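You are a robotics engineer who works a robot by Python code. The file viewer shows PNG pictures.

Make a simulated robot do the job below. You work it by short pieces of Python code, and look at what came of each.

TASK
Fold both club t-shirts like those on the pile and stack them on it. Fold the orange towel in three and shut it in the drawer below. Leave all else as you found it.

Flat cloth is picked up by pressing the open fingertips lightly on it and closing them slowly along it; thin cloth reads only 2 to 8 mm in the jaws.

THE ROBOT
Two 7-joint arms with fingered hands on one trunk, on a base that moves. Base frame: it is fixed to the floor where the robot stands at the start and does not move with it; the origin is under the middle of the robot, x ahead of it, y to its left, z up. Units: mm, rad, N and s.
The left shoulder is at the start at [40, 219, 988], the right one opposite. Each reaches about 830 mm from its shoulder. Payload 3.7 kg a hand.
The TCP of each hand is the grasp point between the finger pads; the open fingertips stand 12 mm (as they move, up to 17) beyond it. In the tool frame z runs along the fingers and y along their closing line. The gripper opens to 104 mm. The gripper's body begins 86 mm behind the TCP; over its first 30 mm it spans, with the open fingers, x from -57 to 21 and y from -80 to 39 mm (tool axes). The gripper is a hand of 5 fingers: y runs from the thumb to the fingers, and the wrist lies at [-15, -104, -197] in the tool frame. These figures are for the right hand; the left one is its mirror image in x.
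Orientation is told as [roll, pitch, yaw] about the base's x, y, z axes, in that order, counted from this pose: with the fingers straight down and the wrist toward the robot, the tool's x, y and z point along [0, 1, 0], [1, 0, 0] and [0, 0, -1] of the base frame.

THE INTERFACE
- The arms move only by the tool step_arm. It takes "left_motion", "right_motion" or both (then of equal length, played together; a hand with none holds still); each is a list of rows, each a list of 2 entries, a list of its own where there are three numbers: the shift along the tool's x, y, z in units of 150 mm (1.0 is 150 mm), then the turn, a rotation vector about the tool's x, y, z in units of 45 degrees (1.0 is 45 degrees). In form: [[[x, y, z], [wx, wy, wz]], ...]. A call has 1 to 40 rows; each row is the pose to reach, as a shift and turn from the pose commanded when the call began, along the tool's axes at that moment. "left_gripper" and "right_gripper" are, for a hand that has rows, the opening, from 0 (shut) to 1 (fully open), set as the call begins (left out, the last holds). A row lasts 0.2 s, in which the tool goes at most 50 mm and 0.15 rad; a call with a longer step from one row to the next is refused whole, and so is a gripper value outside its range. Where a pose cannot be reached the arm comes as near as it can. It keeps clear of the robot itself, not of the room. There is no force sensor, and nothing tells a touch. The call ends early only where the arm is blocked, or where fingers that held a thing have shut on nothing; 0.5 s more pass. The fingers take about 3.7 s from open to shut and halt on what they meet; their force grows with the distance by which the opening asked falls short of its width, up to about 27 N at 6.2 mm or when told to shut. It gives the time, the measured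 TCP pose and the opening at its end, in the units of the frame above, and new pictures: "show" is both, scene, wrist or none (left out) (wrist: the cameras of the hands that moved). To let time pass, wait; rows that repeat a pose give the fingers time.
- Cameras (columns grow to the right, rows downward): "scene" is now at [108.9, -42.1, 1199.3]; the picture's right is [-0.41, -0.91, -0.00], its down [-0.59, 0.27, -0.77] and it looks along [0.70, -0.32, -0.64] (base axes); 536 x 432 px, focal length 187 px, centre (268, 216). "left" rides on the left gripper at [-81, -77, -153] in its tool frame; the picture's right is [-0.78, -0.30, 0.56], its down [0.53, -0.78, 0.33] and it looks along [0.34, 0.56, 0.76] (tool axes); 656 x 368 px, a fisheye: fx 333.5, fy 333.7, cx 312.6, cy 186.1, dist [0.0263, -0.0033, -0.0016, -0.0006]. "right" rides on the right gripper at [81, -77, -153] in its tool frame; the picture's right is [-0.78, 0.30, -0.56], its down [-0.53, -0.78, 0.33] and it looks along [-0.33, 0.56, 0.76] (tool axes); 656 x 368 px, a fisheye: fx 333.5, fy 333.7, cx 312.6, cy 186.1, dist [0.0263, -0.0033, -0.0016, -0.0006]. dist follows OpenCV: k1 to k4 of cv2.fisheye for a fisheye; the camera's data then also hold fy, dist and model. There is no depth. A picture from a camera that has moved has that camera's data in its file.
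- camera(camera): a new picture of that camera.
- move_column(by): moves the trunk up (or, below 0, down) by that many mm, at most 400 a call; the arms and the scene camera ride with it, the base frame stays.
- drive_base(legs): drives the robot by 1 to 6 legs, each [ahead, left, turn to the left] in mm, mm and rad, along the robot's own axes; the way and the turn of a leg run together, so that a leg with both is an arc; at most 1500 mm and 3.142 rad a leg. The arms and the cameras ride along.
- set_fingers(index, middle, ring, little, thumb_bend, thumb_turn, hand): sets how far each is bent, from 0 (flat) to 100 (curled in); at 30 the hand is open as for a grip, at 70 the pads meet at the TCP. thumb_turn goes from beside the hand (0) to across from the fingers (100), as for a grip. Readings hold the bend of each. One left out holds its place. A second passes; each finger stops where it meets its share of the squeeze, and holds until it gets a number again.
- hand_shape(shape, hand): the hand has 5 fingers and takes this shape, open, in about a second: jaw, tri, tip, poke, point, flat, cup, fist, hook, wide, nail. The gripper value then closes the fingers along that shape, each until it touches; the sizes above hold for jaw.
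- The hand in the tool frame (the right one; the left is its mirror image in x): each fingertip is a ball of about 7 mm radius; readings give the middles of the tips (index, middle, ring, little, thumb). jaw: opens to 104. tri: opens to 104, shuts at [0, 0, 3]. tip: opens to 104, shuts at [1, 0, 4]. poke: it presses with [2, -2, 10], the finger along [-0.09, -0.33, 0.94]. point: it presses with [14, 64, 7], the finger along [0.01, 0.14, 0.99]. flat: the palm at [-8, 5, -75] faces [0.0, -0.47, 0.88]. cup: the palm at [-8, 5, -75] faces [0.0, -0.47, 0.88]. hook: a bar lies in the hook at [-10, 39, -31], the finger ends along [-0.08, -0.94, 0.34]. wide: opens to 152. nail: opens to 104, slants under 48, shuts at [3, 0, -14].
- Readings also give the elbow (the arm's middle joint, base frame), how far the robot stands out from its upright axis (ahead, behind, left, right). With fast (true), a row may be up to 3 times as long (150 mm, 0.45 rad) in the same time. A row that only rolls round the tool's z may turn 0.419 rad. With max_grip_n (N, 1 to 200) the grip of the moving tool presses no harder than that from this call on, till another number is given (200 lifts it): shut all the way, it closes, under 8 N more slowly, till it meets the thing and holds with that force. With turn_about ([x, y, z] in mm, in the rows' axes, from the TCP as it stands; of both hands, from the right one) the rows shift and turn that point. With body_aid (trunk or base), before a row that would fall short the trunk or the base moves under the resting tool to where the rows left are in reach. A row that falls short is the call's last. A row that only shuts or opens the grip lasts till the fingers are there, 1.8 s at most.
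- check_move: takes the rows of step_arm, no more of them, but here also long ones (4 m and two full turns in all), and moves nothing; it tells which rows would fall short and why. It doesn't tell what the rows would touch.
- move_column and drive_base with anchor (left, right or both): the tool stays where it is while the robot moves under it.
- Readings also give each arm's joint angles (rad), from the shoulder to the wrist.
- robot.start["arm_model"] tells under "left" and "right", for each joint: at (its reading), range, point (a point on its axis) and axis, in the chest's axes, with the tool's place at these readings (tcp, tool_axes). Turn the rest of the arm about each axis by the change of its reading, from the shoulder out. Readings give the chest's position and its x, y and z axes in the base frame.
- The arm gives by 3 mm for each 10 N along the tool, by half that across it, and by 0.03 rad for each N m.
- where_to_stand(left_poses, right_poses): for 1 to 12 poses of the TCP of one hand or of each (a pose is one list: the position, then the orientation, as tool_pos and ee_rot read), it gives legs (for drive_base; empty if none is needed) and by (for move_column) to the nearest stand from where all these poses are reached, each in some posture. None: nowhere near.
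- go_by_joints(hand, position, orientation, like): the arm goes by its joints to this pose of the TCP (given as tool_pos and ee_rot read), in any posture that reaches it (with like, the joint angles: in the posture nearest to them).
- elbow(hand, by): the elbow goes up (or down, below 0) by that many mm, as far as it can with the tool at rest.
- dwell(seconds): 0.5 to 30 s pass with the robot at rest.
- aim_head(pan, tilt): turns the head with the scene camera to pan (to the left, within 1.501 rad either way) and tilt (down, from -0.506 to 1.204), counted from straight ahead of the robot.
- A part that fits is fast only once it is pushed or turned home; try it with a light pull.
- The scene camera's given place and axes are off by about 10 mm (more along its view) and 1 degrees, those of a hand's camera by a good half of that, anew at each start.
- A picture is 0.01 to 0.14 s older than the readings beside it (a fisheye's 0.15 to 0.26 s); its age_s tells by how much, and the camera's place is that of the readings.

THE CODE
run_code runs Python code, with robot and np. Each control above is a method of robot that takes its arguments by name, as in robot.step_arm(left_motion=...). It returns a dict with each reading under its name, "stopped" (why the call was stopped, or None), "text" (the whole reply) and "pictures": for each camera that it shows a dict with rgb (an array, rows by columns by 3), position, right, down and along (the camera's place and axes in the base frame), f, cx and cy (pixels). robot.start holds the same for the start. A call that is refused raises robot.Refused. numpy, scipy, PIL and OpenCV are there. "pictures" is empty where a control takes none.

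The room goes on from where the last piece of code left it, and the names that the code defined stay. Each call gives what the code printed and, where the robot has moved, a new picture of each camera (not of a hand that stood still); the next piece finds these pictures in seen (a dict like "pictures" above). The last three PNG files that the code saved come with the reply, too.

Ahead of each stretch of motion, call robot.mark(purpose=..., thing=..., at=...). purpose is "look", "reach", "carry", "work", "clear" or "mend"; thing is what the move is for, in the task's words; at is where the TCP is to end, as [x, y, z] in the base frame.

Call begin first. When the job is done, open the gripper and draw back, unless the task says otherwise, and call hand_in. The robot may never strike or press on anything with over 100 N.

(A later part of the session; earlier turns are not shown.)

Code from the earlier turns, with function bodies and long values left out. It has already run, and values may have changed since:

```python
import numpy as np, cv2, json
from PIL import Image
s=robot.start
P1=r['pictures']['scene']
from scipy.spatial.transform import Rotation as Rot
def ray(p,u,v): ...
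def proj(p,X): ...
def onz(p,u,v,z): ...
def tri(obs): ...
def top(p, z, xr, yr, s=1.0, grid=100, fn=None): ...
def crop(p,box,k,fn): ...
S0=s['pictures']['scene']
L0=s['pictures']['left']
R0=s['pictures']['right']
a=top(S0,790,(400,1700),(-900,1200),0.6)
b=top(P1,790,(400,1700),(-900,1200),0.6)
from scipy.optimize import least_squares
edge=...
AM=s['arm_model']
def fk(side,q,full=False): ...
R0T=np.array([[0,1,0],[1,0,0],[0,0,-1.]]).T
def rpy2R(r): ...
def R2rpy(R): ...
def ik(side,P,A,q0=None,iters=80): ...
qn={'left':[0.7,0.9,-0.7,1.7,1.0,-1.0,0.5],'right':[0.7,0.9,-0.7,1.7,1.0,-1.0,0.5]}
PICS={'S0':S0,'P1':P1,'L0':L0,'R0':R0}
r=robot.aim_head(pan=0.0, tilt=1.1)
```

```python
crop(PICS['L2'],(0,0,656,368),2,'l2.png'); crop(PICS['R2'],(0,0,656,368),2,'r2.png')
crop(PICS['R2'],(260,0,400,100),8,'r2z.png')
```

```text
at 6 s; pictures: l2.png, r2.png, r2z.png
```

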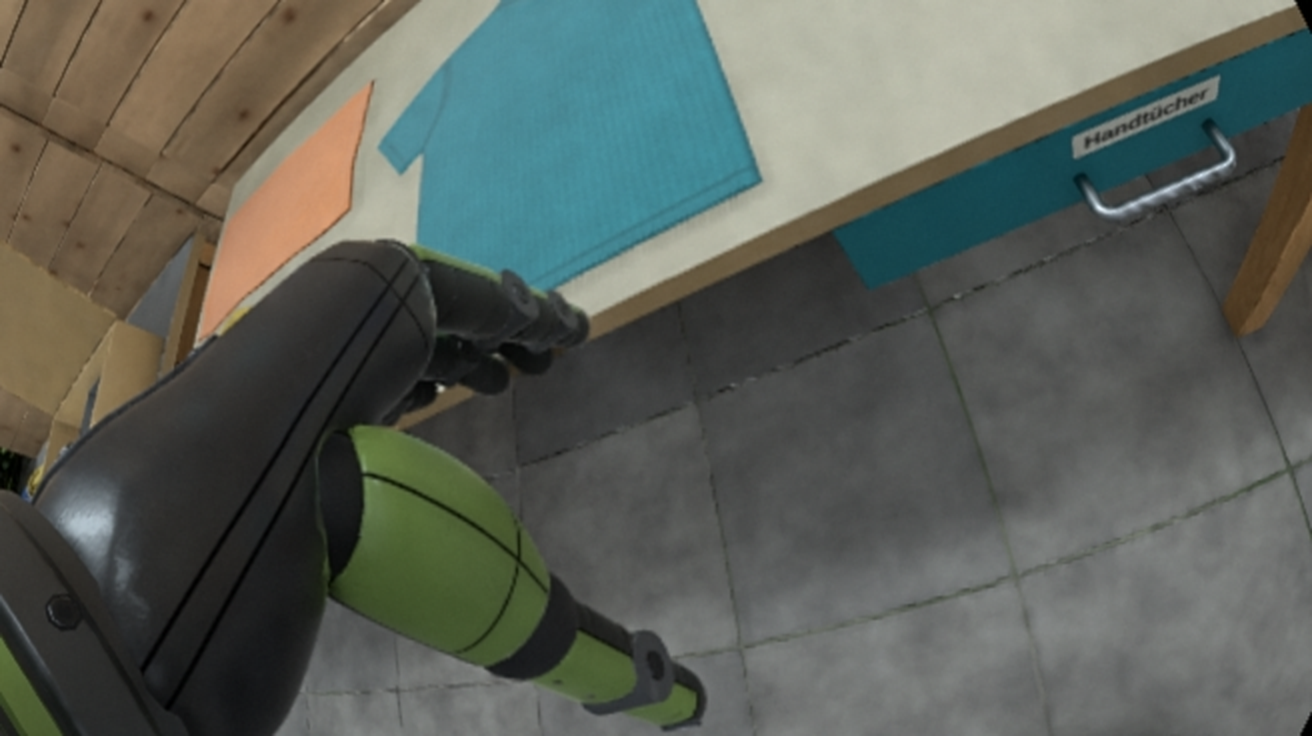

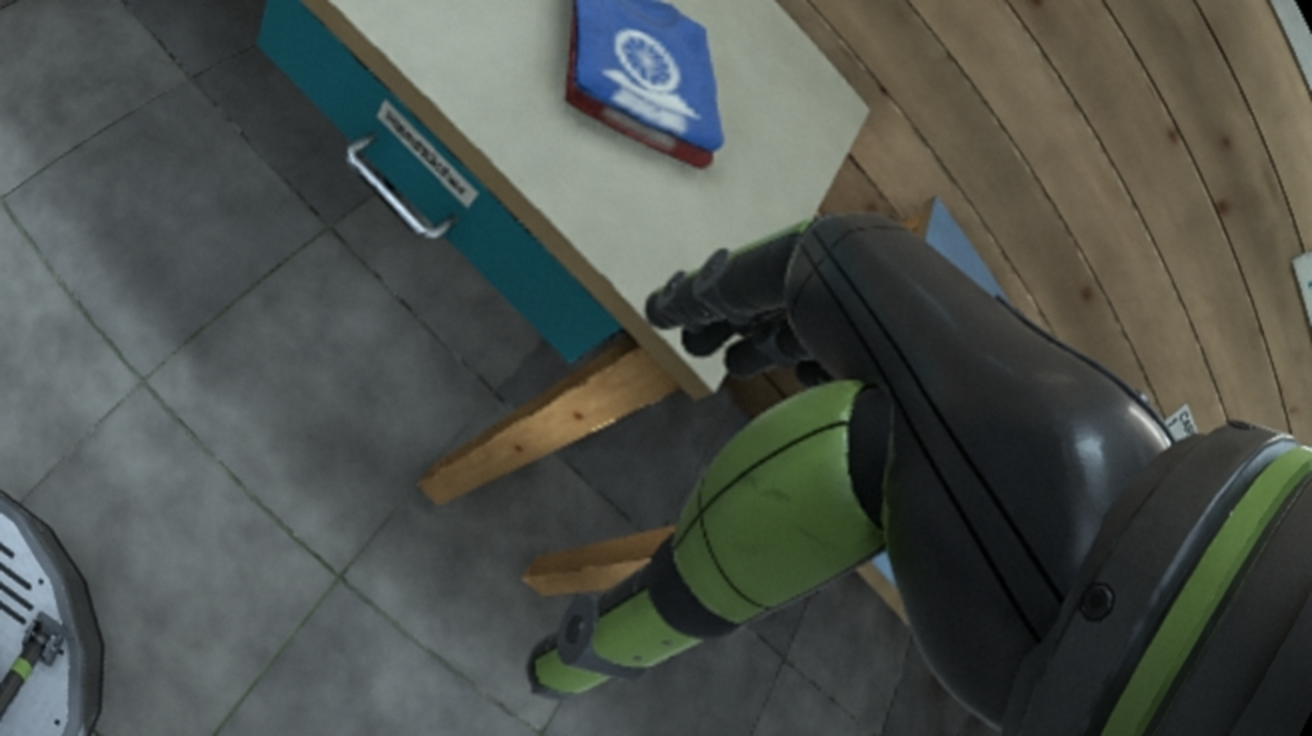

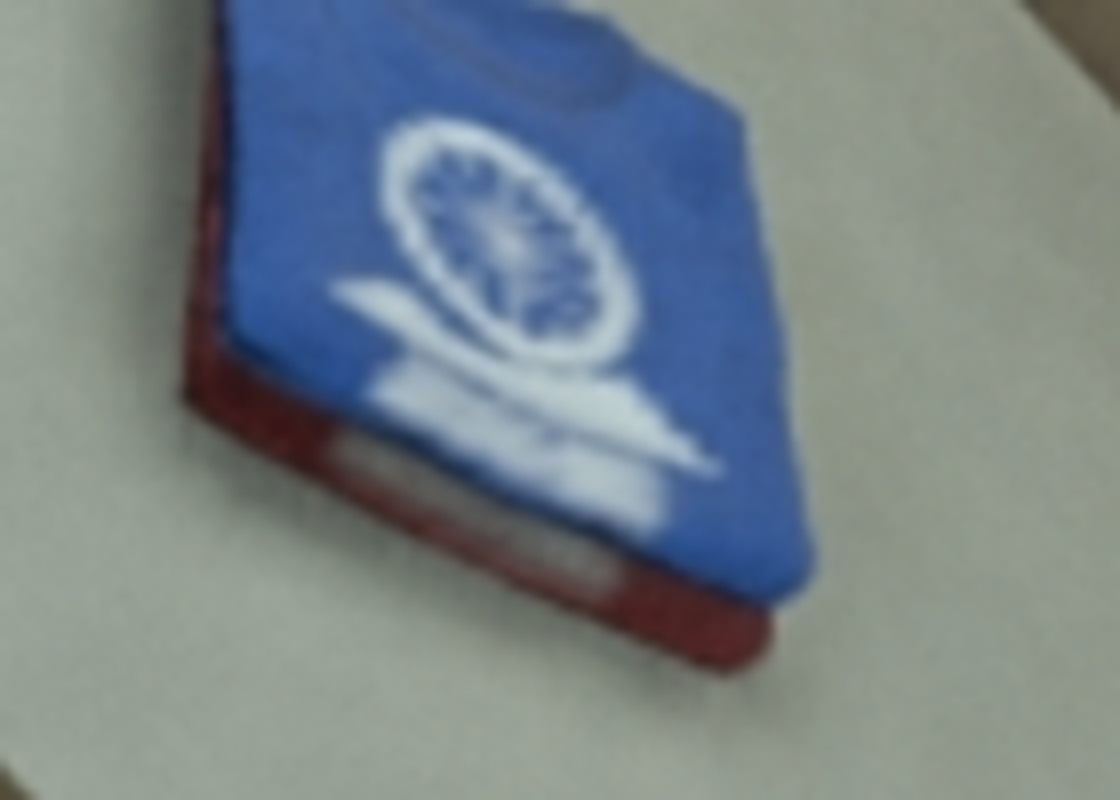

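```python
def U(name,x,y):
    k=3 if name[0] in 'SP' else 2
    return (name,(x+.5)/k-.5,(y+.5)/k-.5)
OBS={
'hemR':('T',[U('L2',762,181),U('S2',819,367)]),
'hemL':('T',[U('L0',243,292),U('S2',585,329),U('P1',853,595)]),
'slL1':('T',[U('L2',378,147),U('L0',270,78),U('P1',908,523),U('S0',303,472)]),
'slL2':('T',[U('L2',402,174),U('L0',279,97),U('P1',912,541)]),
'slR':('T',[U('S2',917,238),U('S0',642,452),U('P1',1204,592)]),
'twFR':('T',[U('L2',373,80),U('L0',283,17),U('S0',319,435),U('P1',929,499)]),
'twNR':('T',[U('L2',350,209),U('L0',235,146),U('S0',245,495),U('P1',869,528)]),
'tFR':('T',[U('R2',868,108),U('R0',948,55),U('S2',1209,181),U('S0',862,388)]),
'tNR':('T',[U('R2',712,391),U('S2',1270,461),U('S0',1010,533)]),
'tNL':('T',[U('S2',176,286),U('P1',591,520)]),
'dLL':('X',[U('L2',869,289),U('L0',789,165),U('R2',257,45),U('S2',828,461),U('S0',610,653),U('P1',1070,772)]),
'dLR':('X',[U('R2',571,363),U('S2',1143,515),U('S0',935,611)]),
'lUL':('X',[U('L2',1073,137),U('R2',385,100),U('S2',951,436),U('S0',733,589),U('P1',1256,788)]),
'lUR':('X',[U('L2',1219,76),U('R2',478,194),U('S2',1041,451),U('S0',824,577),U('P1',1419,848),U('R0',575,67)]),
'lLR':('X',[U('L2',1216,100),U('R2',468,207),U('S2',1036,466),U('S0',823,594),U('P1',1405,866),U('R0',561,88)]),
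'lLL':('X',[U('L2',1074,160),U('R2',376,115),U('S2',948,451),U('S0',735,604),U('P1',1251,805)]),
}
fl={'L2':[(931,308),(697,401),(1017,576),(741,647),(1168,207),(1290,469)],'L0':[(911,264),(651,372),(1011,571),(693,651),(1176,151)],'R2':[(331,229),(144,379),(341,576),(191,77),(3,199)],'R0':[(348,178),(133,343),(360,571),(201,20)],'S2':[(843,564),(808,720),(1008,765),(618,683),(442,644),(1018,597)],'S0':[(681,779),(468,813),(694,987),(407,1051),(936,928),(1146,879)],'P1':[(1045,926),(738,959),(950,1143),(858,822),(513,1220)]}
gr=[]
for n,L in fl.items():
    for x,y in L:
        o=U(n,x,y); X=onz(PICS[n],o[1],o[2],0)
        for g in gr:
            if np.linalg.norm(g[0]-X)<120: g[1].append(o);break
        else: gr.append([X,[o]])
for i,g in enumerate(gr):
    if len(g[1])>1: OBS['f%d'%i]=('F',g[1])
CAL={'S':np.zeros(6),'L':np.zeros(6),'R':np.zeros(6)}
def corr(p,c):
    B=np.array([p['right'],p['down'],p['along']]).T
    B2=B@Rot.from_rotvec(c[3:]).as_matrix()
    q=dict(p); q['position']=np.array(p['position'])+B@c[:3]; q['right'],q['down'],q['along']=B2.T
    return q
def kind(n): return 'S' if n[0] in 'SP' else n[0]
def BA(extra=None):
    names=list(OBS); X0=[]
    for n in names:
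        t,ob=OBS[n]
        if t=='X': X0.append(tri([(PICS[a],u,v) for a,u,v in ob])[0])
        else: X0.append(onz(PICS[ob[0][0]],ob[0][1],ob[0][2],790 if t=='T' else 0))
    x0=np.r_[np.zeros(18),790,np.ravel(X0)]
    def res(x,show=False):
        cal={'S':x[:6],'L':x[6:12],'R':x[12:18]}; out=[]
        cp={n:corr(p,cal[kind(n)]) for n,p in PICS.items()}
        for i,n in enumerate(names):
            X=x[19+3*i:22+3*i]; t,ob=OBS[n]; rr=[]
            for a,u,v in ob:
                e=proj(cp[a],X)-[u,v]; out+=list(e/0.6); rr.append((a,round(float(np.hypot(*e)),1)))
            if t=='T': out.append((X[2]-x[18])/1.5)
            if t=='F': out.append(X[2]/1.)
            if show: print(n,X.round(0),rr)
        out+=list(cal['S']/np.array([7,7,10,.015,.015,.015]))
        for k in 'LR': out+=list(cal[k]/np.array([4,4,6,.009,.009,.009]))
        if extra: out+=list(extra(cal,x[18]))
        return np.array(out)
    so=least_squares(res,x0,loss='soft_l1',x_scale=np.r_[np.tile([5,5,5,.01,.01,.01],3),np.full(len(x0)-18,5)])
    res(so.x,True); cov=np.linalg.inv(so.jac.T@so.jac)
    x=so.x; print('cal',x[:18].reshape(3,6).round(4),'H',x[18],'+-',np.sqrt(cov[18,18]))
    return {'S':x[:6],'L':x[6:12],'R':x[12:18]},x[18],{n:x[19+3*i:22+3*i] for i,n in enumerate(names)}
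np.set_printoptions(suppress=True,linewidth=160)
CAL,H,PT=BA()
e=PT['tNL']-PT['tNR']; print(np.arctan2(e[0],e[1]),np.linalg.norm(e),np.linalg.norm(PT['tFR']-PT['tNR']))
```

```text
hemR [818. -35. 806.] [('L2', 0.1), ('S2', 0.4)]
hemL [899. 316. 806.] [('L0', 0.1), ('S2', 0.3), ('P1', 0.1)]
slL1 [1292.  335.  806.] [('L2', 0.1), ('L0', 0.3), ('P1', 0.3), ('S0', 0.6)]
slL2 [1183.  296.  807.] [('L2', 0.5), ('L0', 0.4), ('P1', 0.3)]
slR [1163. -211.  806.] [('S2', 0.3), ('S0', 0.2), ('P1', 0.5)]
twFR [1497.  339.  806.] [('L2', 0.2), ('L0', 0.3), ('S0', 0.2), ('P1', 0.3)]
twNR [1220.  398.  806.] [('L2', 0.3), ('L0', 1.0), ('S0', 0.7), ('P1', 0.6)]
tFR [1368. -794.  806.] [('R2', 0.6), ('R0', 1.0), ('S2', 0.4), ('S0', 0.2)]
tNR [ 638. -629.  806.] [('R2', 0.3), ('S2', 0.5), ('S0', 0.6)]
tNL [1000.  971.  806.] [('S2', 0.2), ('P1', 0.4)]
dLL [779. -55. 668.] [('L2', 0.4), ('L0', 0.3), ('R2', 0.9), ('S2', 0.4), ('S0', 0.1), ('P1', 0.4)]
dLR [ 663. -538.  675.] [('R2', 0.2), ('S2', 0.4), ('S0', 0.1)]
lUL [ 735. -233.  756.] [('L2', 0.5), ('R2', 0.3), ('S2', 0.7), ('S0', 0.1), ('P1', 1.4)]
lUR [ 707. -360.  756.] [('L2', 0.3), ('R2', 0.3), ('S2', 0.5), ('S0', 0.7), ('P1', 0.3), ('R0', 0.1)]
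lLR [ 707. -360.  730.] [('L2', 0.8), ('R2', 0.4), ('S2', 0.2), ('S0', 0.2), ('P1', 0.5), ('R0', 1.4)]
lLL [ 733. -232.  732.] [('L2', 0.2), ('R2', 0.3), ('S2', 0.2), ('S0', 0.4), ('P1', 0.3)]
f0 [1052. -146.    0.] [('L2', 0.4), ('L0', 0.6), ('R2', 0.7), ('R0', 1.2), ('S2', 0.8), ('S0', 0.4), ('P1', 0.7)]
f1 [1166.  347.   -0.] [('L2', 0.2), ('L0', 0.9), ('R2', 0.3), ('R0', 1.5), ('S0', 1.1), ('P1', 1.7)]
f2 [564. -33.   0.] [('L2', 0.7), ('L0', 0.1), ('R2', 1.1), ('R0', 0.9), ('S2', 1.1), ('S0', 0.7), ('P1', 0.8)]
f3 [674. 457.   0.] [('L2', 0.4), ('L0', 0.8), ('R2', 1.3), ('S2', 0.3), ('S0', 0.3), ('P1', 1.0)]
f4 [ 943. -635.   -0.] [('L2', 0.6), ('L0', 0.5), ('S2', 0.2)]
f5 [ 453. -522.    0.] [('L2', 0.6), ('R2', 0.3), ('R0', 0.2), ('S2', 0.4), ('S0', 0.6)]
cal [[ 2.7938  8.5892 -2.9059  0.0039  0.0168 -0.0012]
 [ 7.9266 -0.0399  3.8177 -0.0151 -0.0046  0.0015]
 [-1.4159  6.8343  0.502  -0.0026 -0.0054 -0.0158]] H 806.2211761350214 +- 3.339967808443765
0.22215319021516994 1641.1969632069633 748.02362583459
at 6 s; pictures: none, as the robot has not moved
```

```python
TH=-0.2222; TO=np.array([638.,-629.,0]); RT=Rot.from_euler('z',TH).as_matrix()
def t2b(p): return np.asarray(p,float)@RT.T+TO
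def b2t(p): return (np.asarray(p,float)-TO)@RT
def tp(p,k):
    q=corr(p,CAL[k]); q['position']=b2t(q['position'])
    for a in ('right','down','along'): q[a]=q[a]@RT
    return q
def T(n): return tp(PICS[n],kind(n))
for n in PT: print(n,b2t(PT[n]).round(0),end='; ')
print()
def tr(*obs): return tri([(T(a),u,v) for a,u,v in obs])
print('logo',tr(U('S2',1071,297),U('R2',647,62),U('S0',789,461),U('P1',1434,673)))
print('pile NR',tr(U('S2',1157,313),U('R2',724,143),U('S0',868,457),U('P1',1599,717),U('R0',844,45)))
print('pile NL',tr(U('S2',1053,346),U('R2',575,82),U('S0',797,492),U('P1',1428,722)))
print('pile FL',tr(U('S2',976,265),U('S0',702,456),U('P1',1286,625)))
print('pile FR',tr(U('S2',1079,240),U('R2',705,28),U('S0',781,427),U('P1',1425,625)))
print('handle L',tr(U('L2',1110,214),U('R2',353,160),U('R0',411,28),U('L0',1108,36),U('S2',948,481)))
print('handle R',tr(U('L2',1226,168),U('R2',428,233),U('R0',507,119),U('S2',1024,494)))
a=top(T('S2'),806,(-50,800),(-50,1700),0.9,fn='topS2.png')
b=top(T('R2'),838,(100,600),(0,500),1.6,grid=50); c=top(T('S2'),838,(100,600),(0,500),1.6,grid=50)
Image.fromarray(np.hstack([b,c])).save('pile.png')
top(T('L2'),806,(-50,800),(500,1700),1.0,fn='topL2.png');
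```

```text
hemR [ 45. 619. 806.]; hemL [ 47. 979. 806.]; slL1 [ 425. 1084.  806.]; slL2 [ 328. 1022.  807.]; slR [420. 524. 806.]; twFR [ 625. 1134.  806.]; twNR [ 342. 1130.  806.]; tFR [748.   0. 806.]; tNR [  0.  -0. 806.]; tNL [  -0. 1641.  806.]; dLL [ 11. 591. 668.]; dLR [  4.  94. 675.]; lUL [  8. 408. 756.]; lUR [  8. 278. 756.]; lLR [  8. 278. 730.]; lLL [  6. 408. 732.]; f0 [297. 562.   0.]; f1 [ 299. 1068.   -0.]; f2 [-204.  565.    0.]; f3 [-204. 1067.    0.]; f4 [299.  62.  -0.]; f5 [-204.   64.    0.]; 
logo (array([256.8, 273.9, 832.8]), [2.9, 3.5, 4.2, 2.3])
pile NR (array([239.3, 147.6, 838.9]), [0.5, 1.3, 3.2, 1.1, 1.0])
pile NL (array([124.9, 294.1, 836.2]), [3.8, 0.6, 2.3, 3.0])
pile FL (array([322.1, 418.2, 825.8]), [0.6, 0.8, 1.4])
pile FR (array([401.4, 266.1, 841.1]), [3.8, 1.4, 1.4, 3.8])
handle L (array([-25.8, 396.3, 699. ]), [1.4, 1.9, 0.6, 0.5, 3.5])
handle R (array([-28.2, 287.4, 702.7]), [4.9, 1.2, 0.8, 3.7])
at 6 s; pictures: topS2.png, pile.png, topL2.png
```

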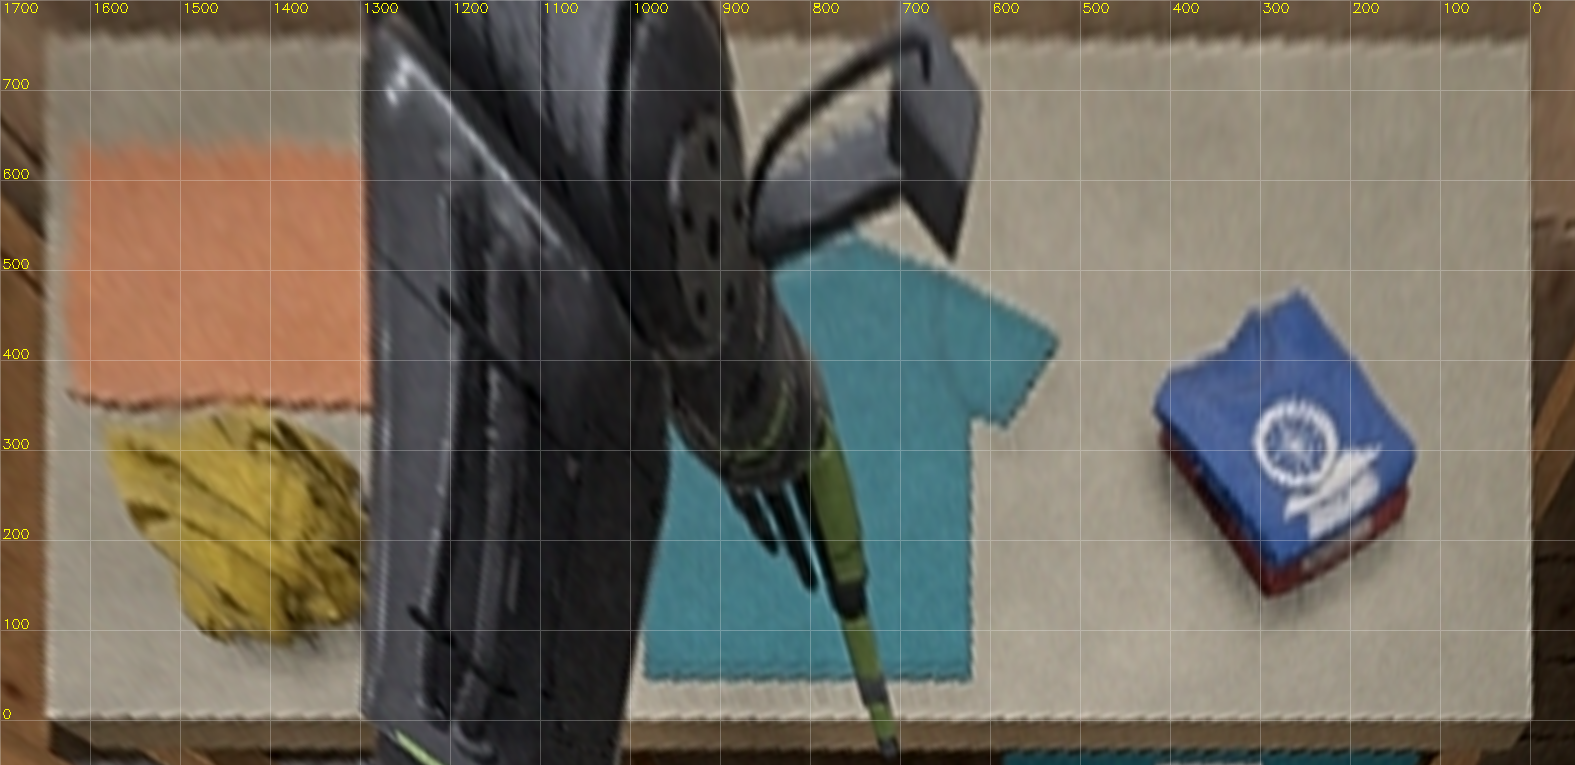

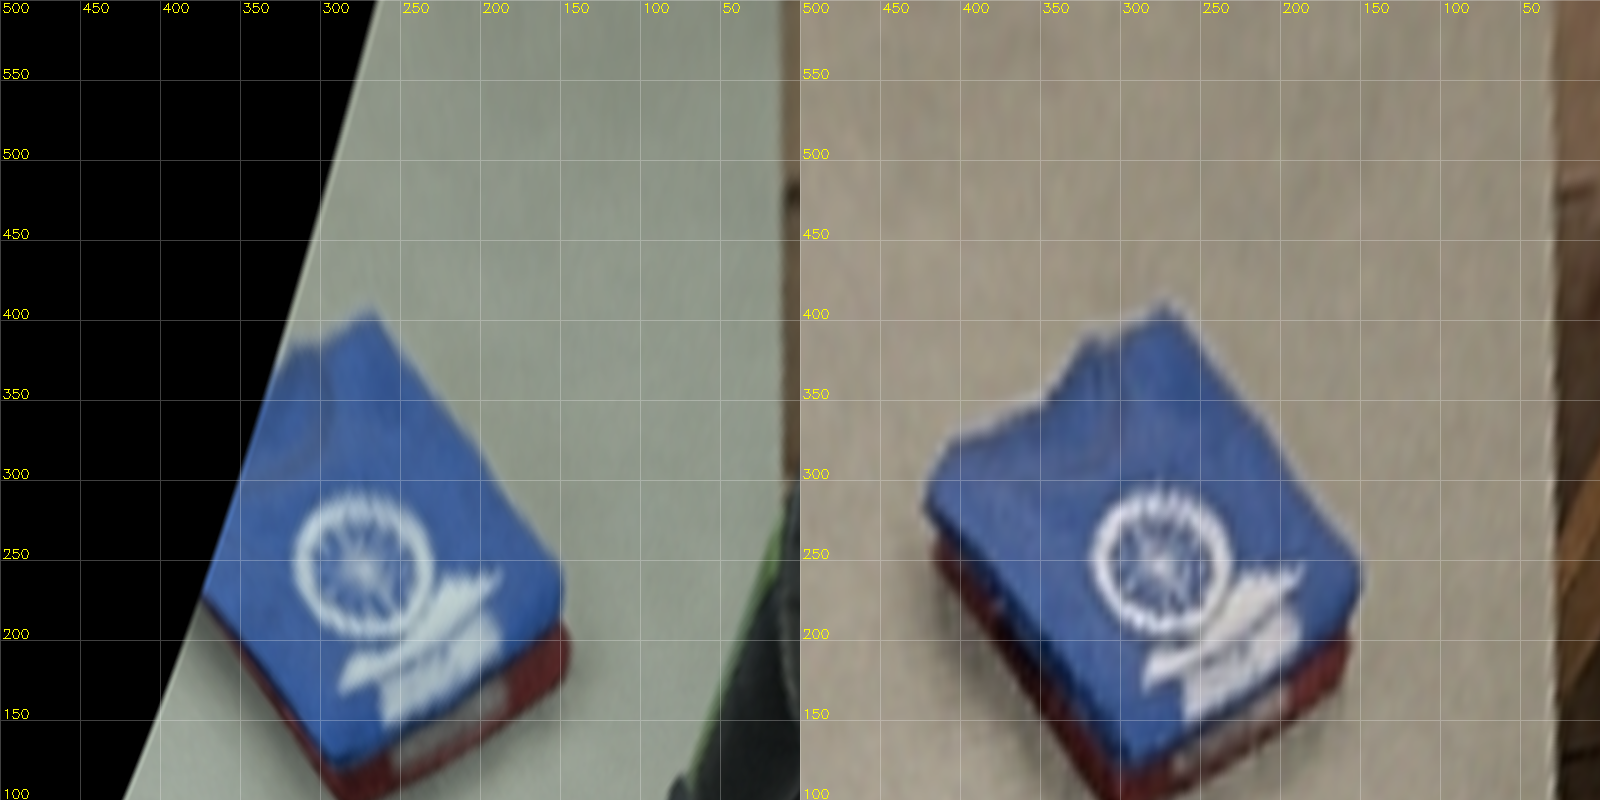

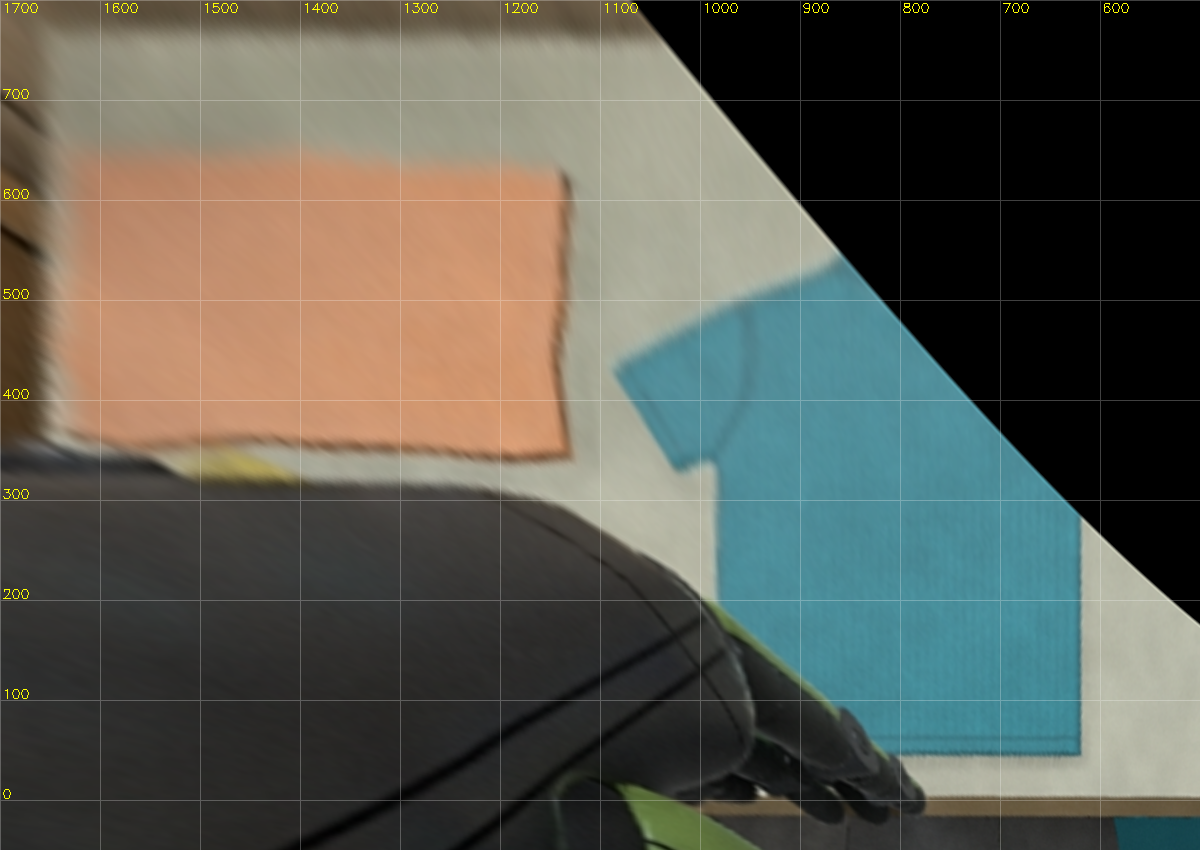

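```python
H=806.
ST={'r':r}; CMD={}
def sync(r,sides=('left','right')):
    for sd in sides: CMD[sd]=(b2t(r[sd+'_tool_pos']),RT.T@rpy2R(r[sd+'_ee_rot']))
def meas(sd,r=None):
    r=r or ST['r']; return b2t(r[sd+'_tool_pos']),RT.T@rpy2R(r[sd+'_ee_rot'])
def base(r=None):
    r=r or ST['r']; x,y,h=r['robot x, y, heading']; p=b2t([x,y,0]); return np.array([p[0],p[1],h-TH])
def rep(r=None,tips=False):
    r=r or ST['r']
    print('t',r['clock'],'stopped',r['stopped'],'base',base(r).round(3),'chest z',r['chest position'][2])
    for sd in ('left','right'):
        P,A=meas(sd,r)
        print(' ',sd,P.round(1),np.degrees(R2rpy(A)).round(1),'err',(P-CMD[sd][0]).round(1),'w',r[sd+'_gripper_width'],'q',np.round(r[sd+'_joint angles'],2),'elb',b2t(r[sd+'_elbow']).round(0))
        if tips: print('     tips',r[sd+'_fingertips'],r[sd+'_bend'])
def mark(purpose,thing,at): robot.mark(purpose=purpose,thing=thing,at=[float(v) for v in t2b(at).round(0)])
def leg_to(a,b,psi):
    c=base(); d=np.array([a,b])-c[:2]; th=psi-c[2]
    d=Rot.from_euler('z',-c[2]-th/2).as_matrix()[:2,:2]@d
    if abs(th)>1e-6: d=d*(th/2)/np.sin(th/2)
    return [float(d[0]),float(d[1]),float(th)]
def drive(a,b,psi=0.,**k):
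    r=robot.drive_base(legs=[leg_to(a,b,psi)],**k); ST['r']=r; sync(r); rep(r); return r
def snap(n,cams='SLR'):
    for c in cams:
        nm={'S':'scene','L':'left','R':'right'}[c]; SN[c+str(n)]=robot.camera(camera=nm)['pictures'][nm]
SN=dict(PICS)
def T(n): return tp(SN[n],kind(n))
sync(r)
mark('reach','teal club t-shirt',[150,763,1007])
drive(-430,720)
r=robot.aim_head(pan=0.0,tilt=0.85); ST['r']=r
snap(3)
crop(SN['S3'],(0,0,536,432),3,'s3.png');crop(SN['L3'],(0,0,656,368),2,'l3.png');crop(SN['R3'],(0,0,656,368),2,'r3.png')
```

```text
t 8.8 stopped None base [-437.102  723.562    0.009] chest z 1167.4
  left [ 141.2  771.4 1007.8] [0.1 0.2 0.1] err [0. 0. 0.] w 103.7 q [ 1.23  0.26 -0.96  1.55  0.62 -1.7   0.91] elb [-103. 1011. 1076.]
  right [ -61.2  292.2 1082.7] [ 0.1  0.  -0. ] err [0. 0. 0.] w 103.7 q [ 0.62  2.   -0.48  2.09  1.75 -0.94  0.36] elb [-454.  213. 1279.]
at 10 s; pictures: scene, right, left, s3.png, l3.png, r3.png
```

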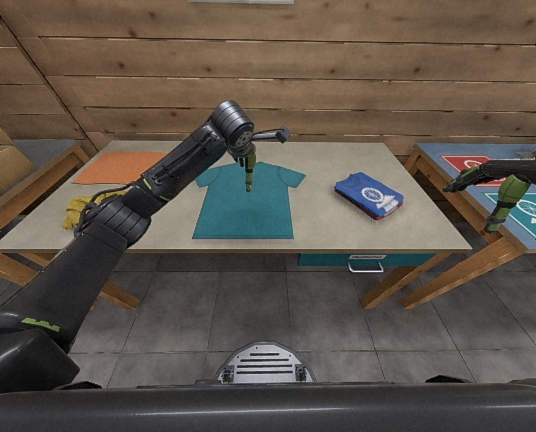

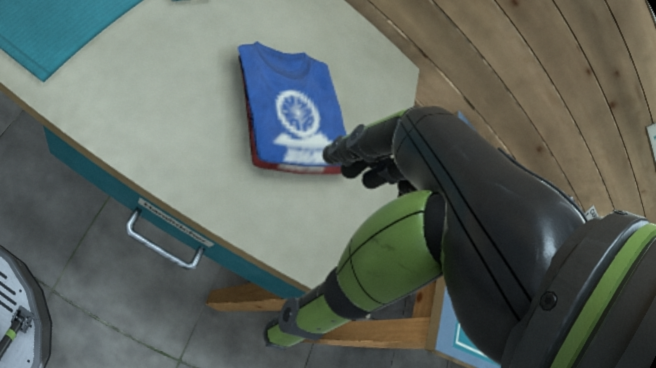

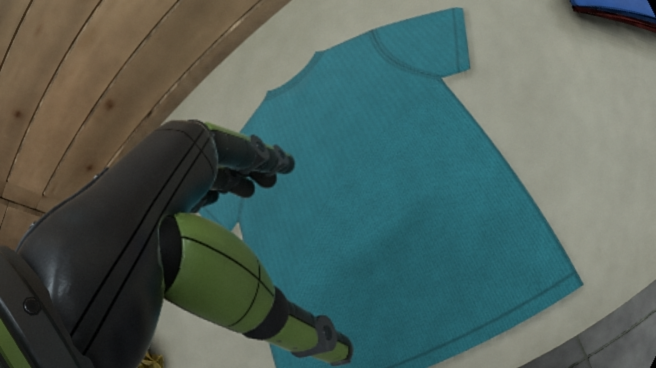

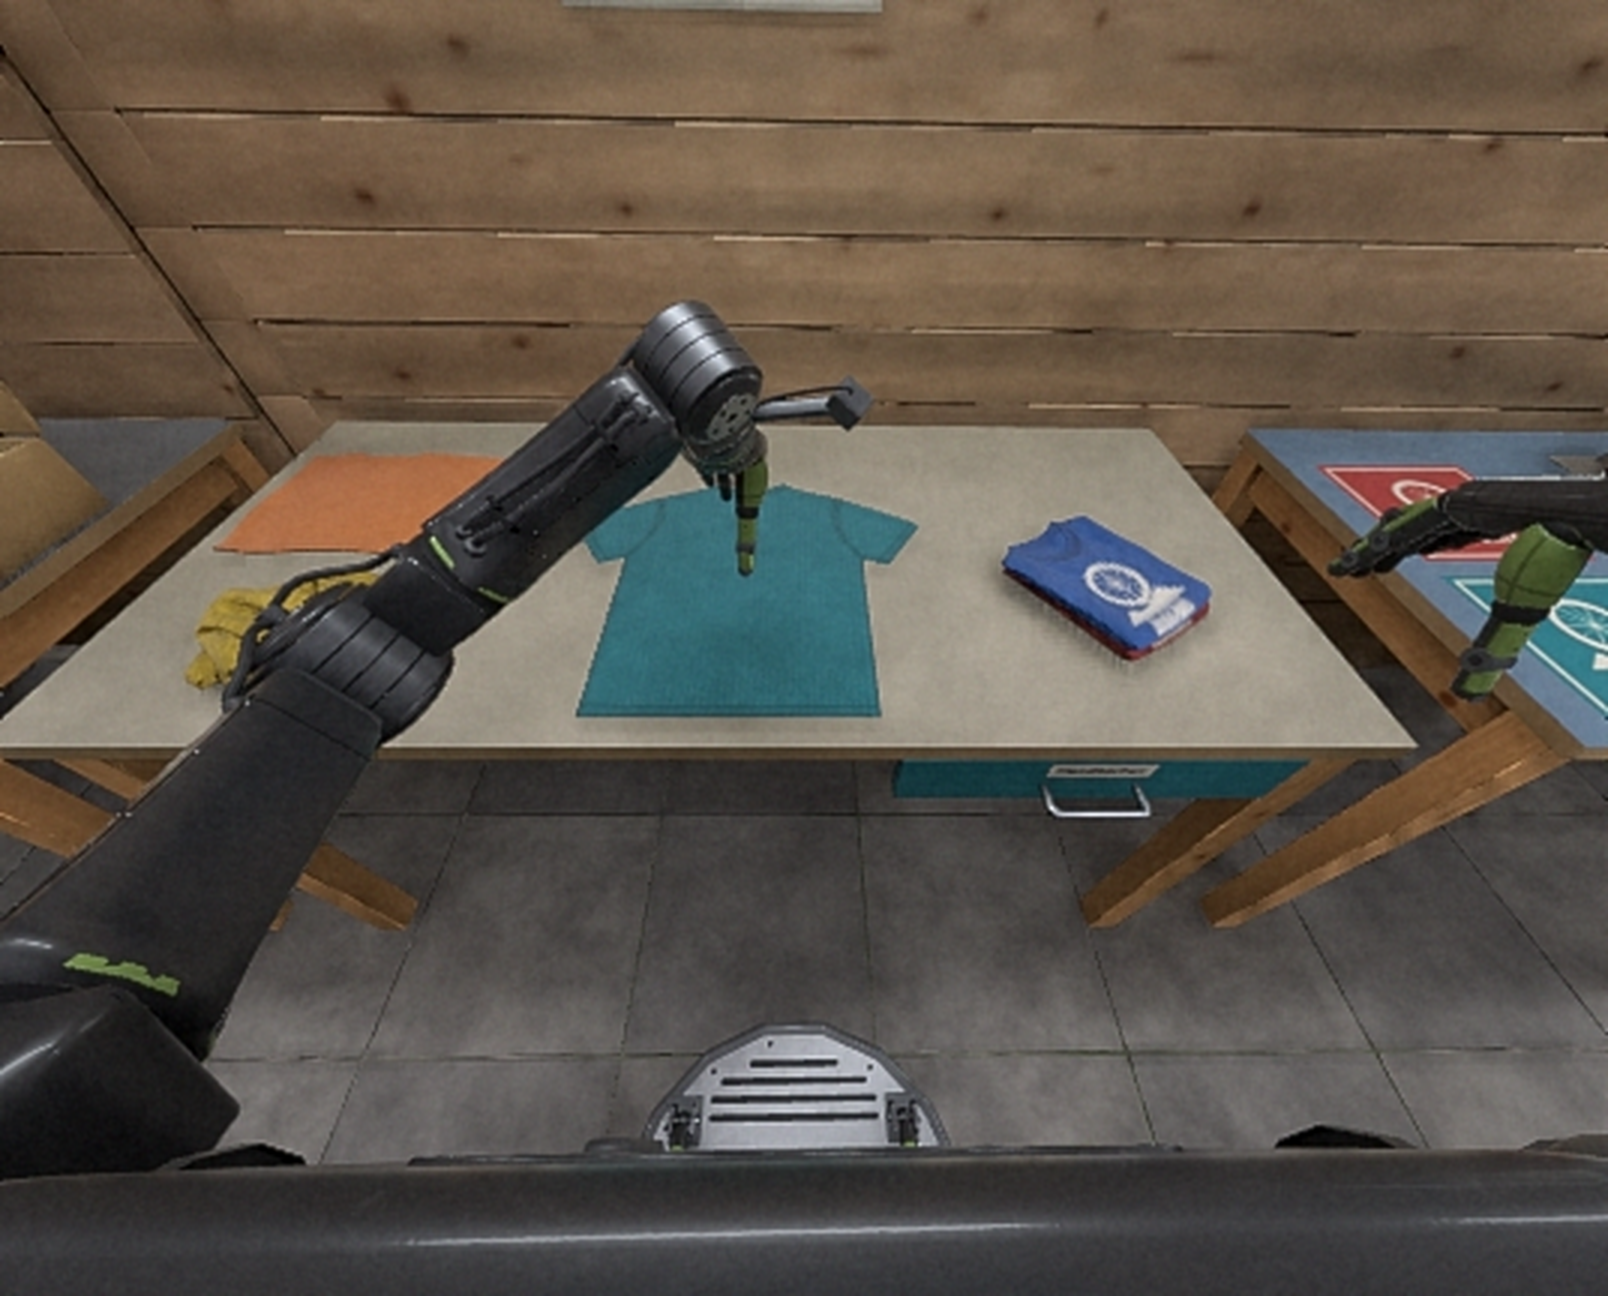

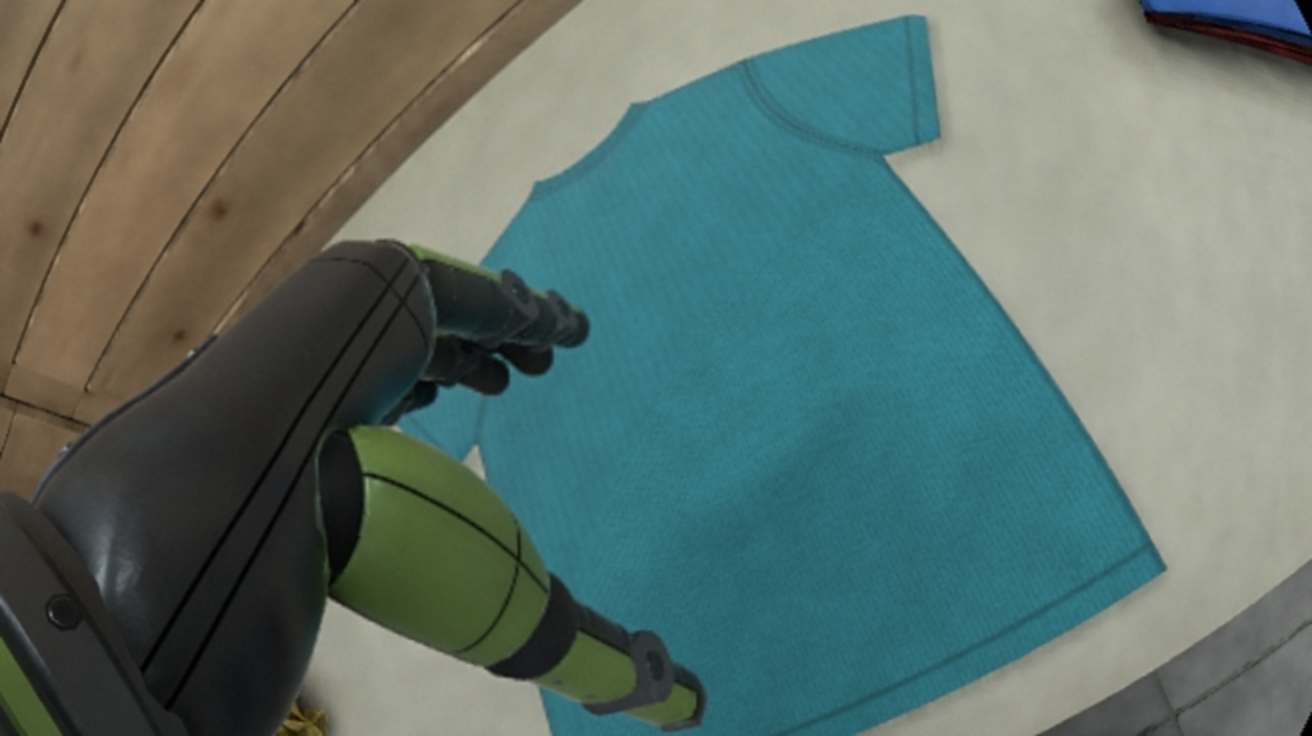

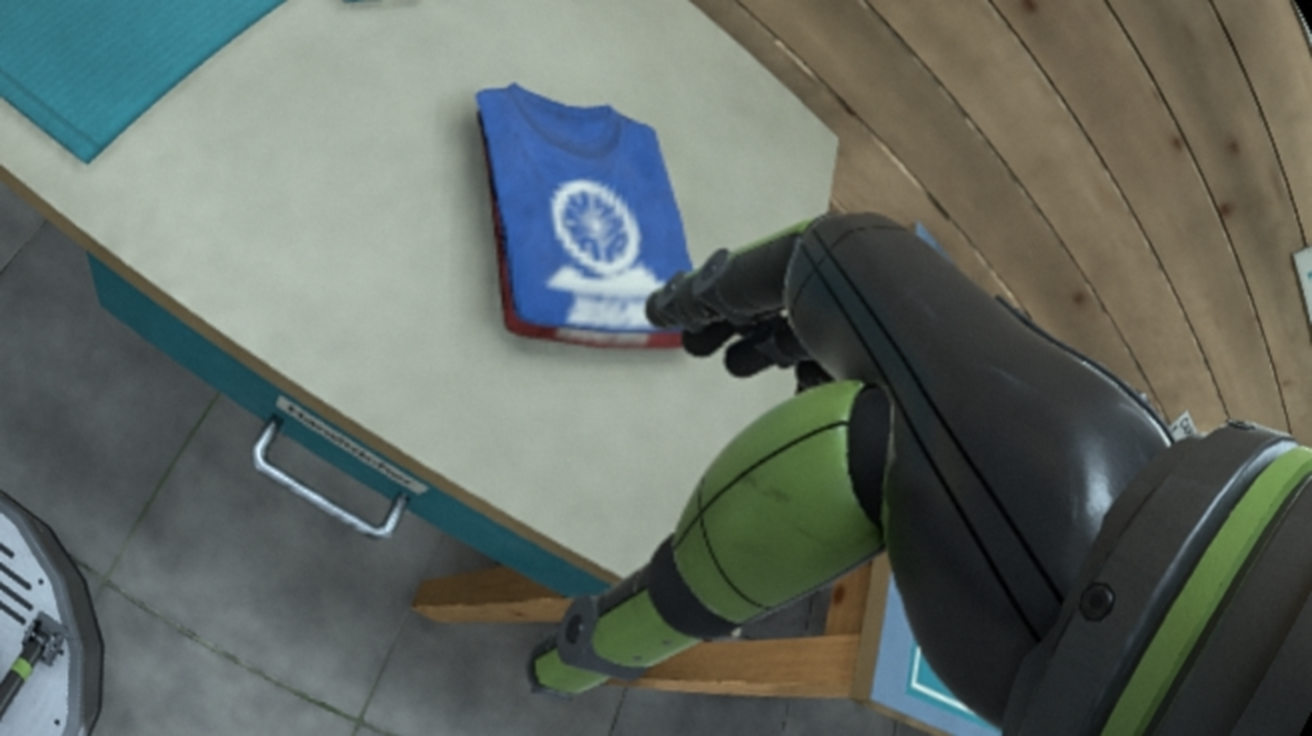

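```python
for n in ('S3','L3','R3'): PICS[n]=SN[n]
def add(n,t,*obs):
    if n not in OBS: OBS[n]=(t,[])
    OBS[n][1].extend(obs)
add('hemR','T',U('S3',881,716),U('L3',1167,570),U('R3',88,163))
add('hemL','T',U('S3',576,716))
add('slR','T',U('S3',918,526),U('L3',925,15))
add('slR2','T',U('S3',893,563),U('L3',941,137),U('S2',873,264),U('S0',607,474),U('P1',1156,603))
add('pitR','T',U('S3',862,559),U('L3',883,155),U('S2',851,259))
add('colR','T',U('S3',786,485),U('L3',632,103))
add('slL2','T',U('S3',598,562))
add('tFR','T',U('S3',1150,429),U('R3',838,138))
add('tNR','T',U('S3',1417,745))
add('dLL','X',U('S3',892,797),U('R3',100,307))
add('lUL','X',U('S3',1050,766),U('R3',279,395)); add('lUR','X',U('S3',1161,766),U('R3',429,487))
add('f2','F',U('S3',871,1053),U('L3',1177,713),U('R3',105,579)); add('f5','F',U('S3',1127,1055),U('R3',359,723)); add('f3','F',U('S3',623,1054))
add('f0','F',U('S3',858,815))
CAL,H2,PT=BA()
for n in PT: print(n,b2t(PT[n]).round(0),end='; ')
for n,k in (('L3','left'),('R3','right'),('S3','left'),('S3','right')):
    P,A=meas(k); tips=P+np.array(ST['r'][k+'_fingertips'])@A.T
    print(n,k,((proj(T(n),tips[[0,4]])+.5)*(3 if n[0]=='S' else 2)).round(0).tolist())
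a=top(T('L3'),H2,(0,600),(480,1120),1.3,grid=50); b=top(T('S3'),H2,(0,600),(480,1120),1.3,grid=50)
Image.fromarray(np.hstack([a,b])).save('teal.png')
top(T('R3'),H2+30,(50,500),(80,500),2,grid=50,fn='pile.png');
```

```text
hemR [819. -34. 804.] [('L2', 0.3), ('S2', 0.6), ('S3', 0.2), ('L3', 0.3), ('R3', 0.2)]
hemL [901. 317. 804.] [('L0', 0.0), ('S2', 0.5), ('P1', 0.3), ('S3', 0.7)]
slL1 [1293.  334.  804.] [('L2', 0.1), ('L0', 0.3), ('P1', 0.3), ('S0', 0.7)]
slL2 [1184.  296.  805.] [('L2', 0.5), ('L0', 0.4), ('P1', 0.4), ('S3', 0.2)]
slR [1164. -213.  805.] [('S2', 0.2), ('S0', 0.4), ('P1', 0.7), ('S3', 0.3), ('L3', 0.4)]
twFR [1499.  339.  804.] [('L2', 0.3), ('L0', 0.3), ('S0', 0.1), ('P1', 0.2)]
twNR [1222.  398.  804.] [('L2', 0.3), ('L0', 1.0), ('S0', 0.8), ('P1', 0.6)]
tFR [1375. -798.  804.] [('R2', 0.8), ('R0', 0.8), ('S2', 0.1), ('S0', 0.3), ('S3', 0.3), ('R3', 0.1)]
tNR [ 641. -632.  803.] [('R2', 0.8), ('S2', 0.3), ('S0', 0.5), ('S3', 1.2)]
tNL [1002.  973.  804.] [('S2', 0.3), ('P1', 0.4)]
dLL [777. -55. 669.] [('L2', 0.9), ('L0', 0.3), ('R2', 0.6), ('S2', 0.5), ('S0', 0.2), ('P1', 0.3), ('S3', 0.7), ('R3', 1.1)]
dLR [ 662. -538.  674.] [('R2', 0.2), ('S2', 0.5), ('S0', 0.1)]
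lUL [ 735. -233.  755.] [('L2', 0.6), ('R2', 0.1), ('S2', 0.5), ('S0', 0.2), ('P1', 1.1), ('S3', 0.8), ('R3', 0.3)]
lUR [ 707. -360.  755.] [('L2', 0.7), ('R2', 0.3), ('S2', 0.4), ('S0', 0.6), ('P1', 0.4), ('R0', 0.3), ('S3', 1.0), ('R3', 0.4)]
lLR [ 706. -360.  729.] [('L2', 1.0), ('R2', 0.4), ('S2', 0.4), ('S0', 0.3), ('P1', 0.7), ('R0', 1.4)]
lLL [ 733. -232.  731.] [('L2', 0.2), ('R2', 0.3), ('S2', 0.2), ('S0', 0.5), ('P1', 0.4)]
f0 [1051. -146.   -0.] [('L2', 0.3), ('L0', 0.6), ('R2', 0.8), ('R0', 1.1), ('S2', 0.8), ('S0', 0.4), ('P1', 0.7), ('S3', 0.2)]
f1 [1165.  346.   -0.] [('L2', 0.2), ('L0', 0.9), ('R2', 0.3), ('R0', 1.5), ('S0', 1.1), ('P1', 1.7)]
f2 [564. -33.   0.] [('L2', 0.7), ('L0', 0.2), ('R2', 0.9), ('R0', 0.9), ('S2', 1.0), ('S0', 0.8), ('P1', 0.8), ('S3', 1.3), ('L3', 2.4), ('R3', 0.4)]
f3 [675. 456.   0.] [('L2', 0.6), ('L0', 1.0), ('R2', 1.1), ('S2', 0.4), ('S0', 0.1), ('P1', 0.8), ('S3', 1.1)]
f4 [ 942. -634.   -0.] [('L2', 0.6), ('L0', 0.5), ('S2', 0.1)]
f5 [ 452. -521.    0.] [('L2', 0.4), ('R2', 0.5), ('R0', 0.2), ('S2', 0.5), ('S0', 0.7), ('S3', 0.5), ('R3', 0.8)]
slR2 [1082. -134.  805.] [('S3', 1.6), ('L3', 0.2), ('S2', 0.4), ('S0', 0.1), ('P1', 0.6)]
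pitR [1105. -100.  804.] [('S3', 0.5), ('L3', 0.3), ('S2', 1.2)]
colR [1334.  -23.  804.] [('S3', 0.7), ('L3', 0.2)]
cal [[ 2.9162 10.0714 -2.4186  0.0044  0.0172 -0.0009]
 [ 8.4245  0.3335  4.9584 -0.015  -0.004   0.0022]
 [-2.0654  7.2614  0.3656 -0.0031 -0.005  -0.0155]] H 804.1487155055481 +- 2.764245340880776
hemR [ 46. 620. 804.]; hemL [ 48. 981. 804.]; slL1 [ 426. 1084.  804.]; slL2 [ 329. 1023.  805.]; slR [422. 521. 805.]; twFR [ 626. 1134.  804.]; twNR [ 343. 1131.  804.]; tFR [756.  -2. 804.]; tNR [  3.  -2. 803.]; tNL [   2. 1643.  804.]; dLL [  9. 591. 669.]; dLR [  3.  94. 674.]; lUL [  7. 408. 755.]; lUR [  8. 278. 755.]; lLR [  7. 277. 729.]; lLL [  5. 408. 731.]; f0 [296. 562.  -0.]; f1 [ 299. 1067.   -0.]; f2 [-204.  565.    0.]; f3 [-203. 1066.    0.]; f4 [297.  62.  -0.]; f5 [-205.   64.    0.]; slR2 [324. 581. 805.]; pitR [339. 618. 804.]; colR [545. 744. 804.]; L3 left [[567.0, 328.0], [669.0, 700.0]]
R3 right [[669.0, 308.0], [560.0, 664.0]]
S3 left [[757.0, 499.0], [745.0, 567.0]]
S3 right [[1341.0, 568.0], [1469.0, 687.0]]
at 10 s; pictures: teal.png, pile.png
```

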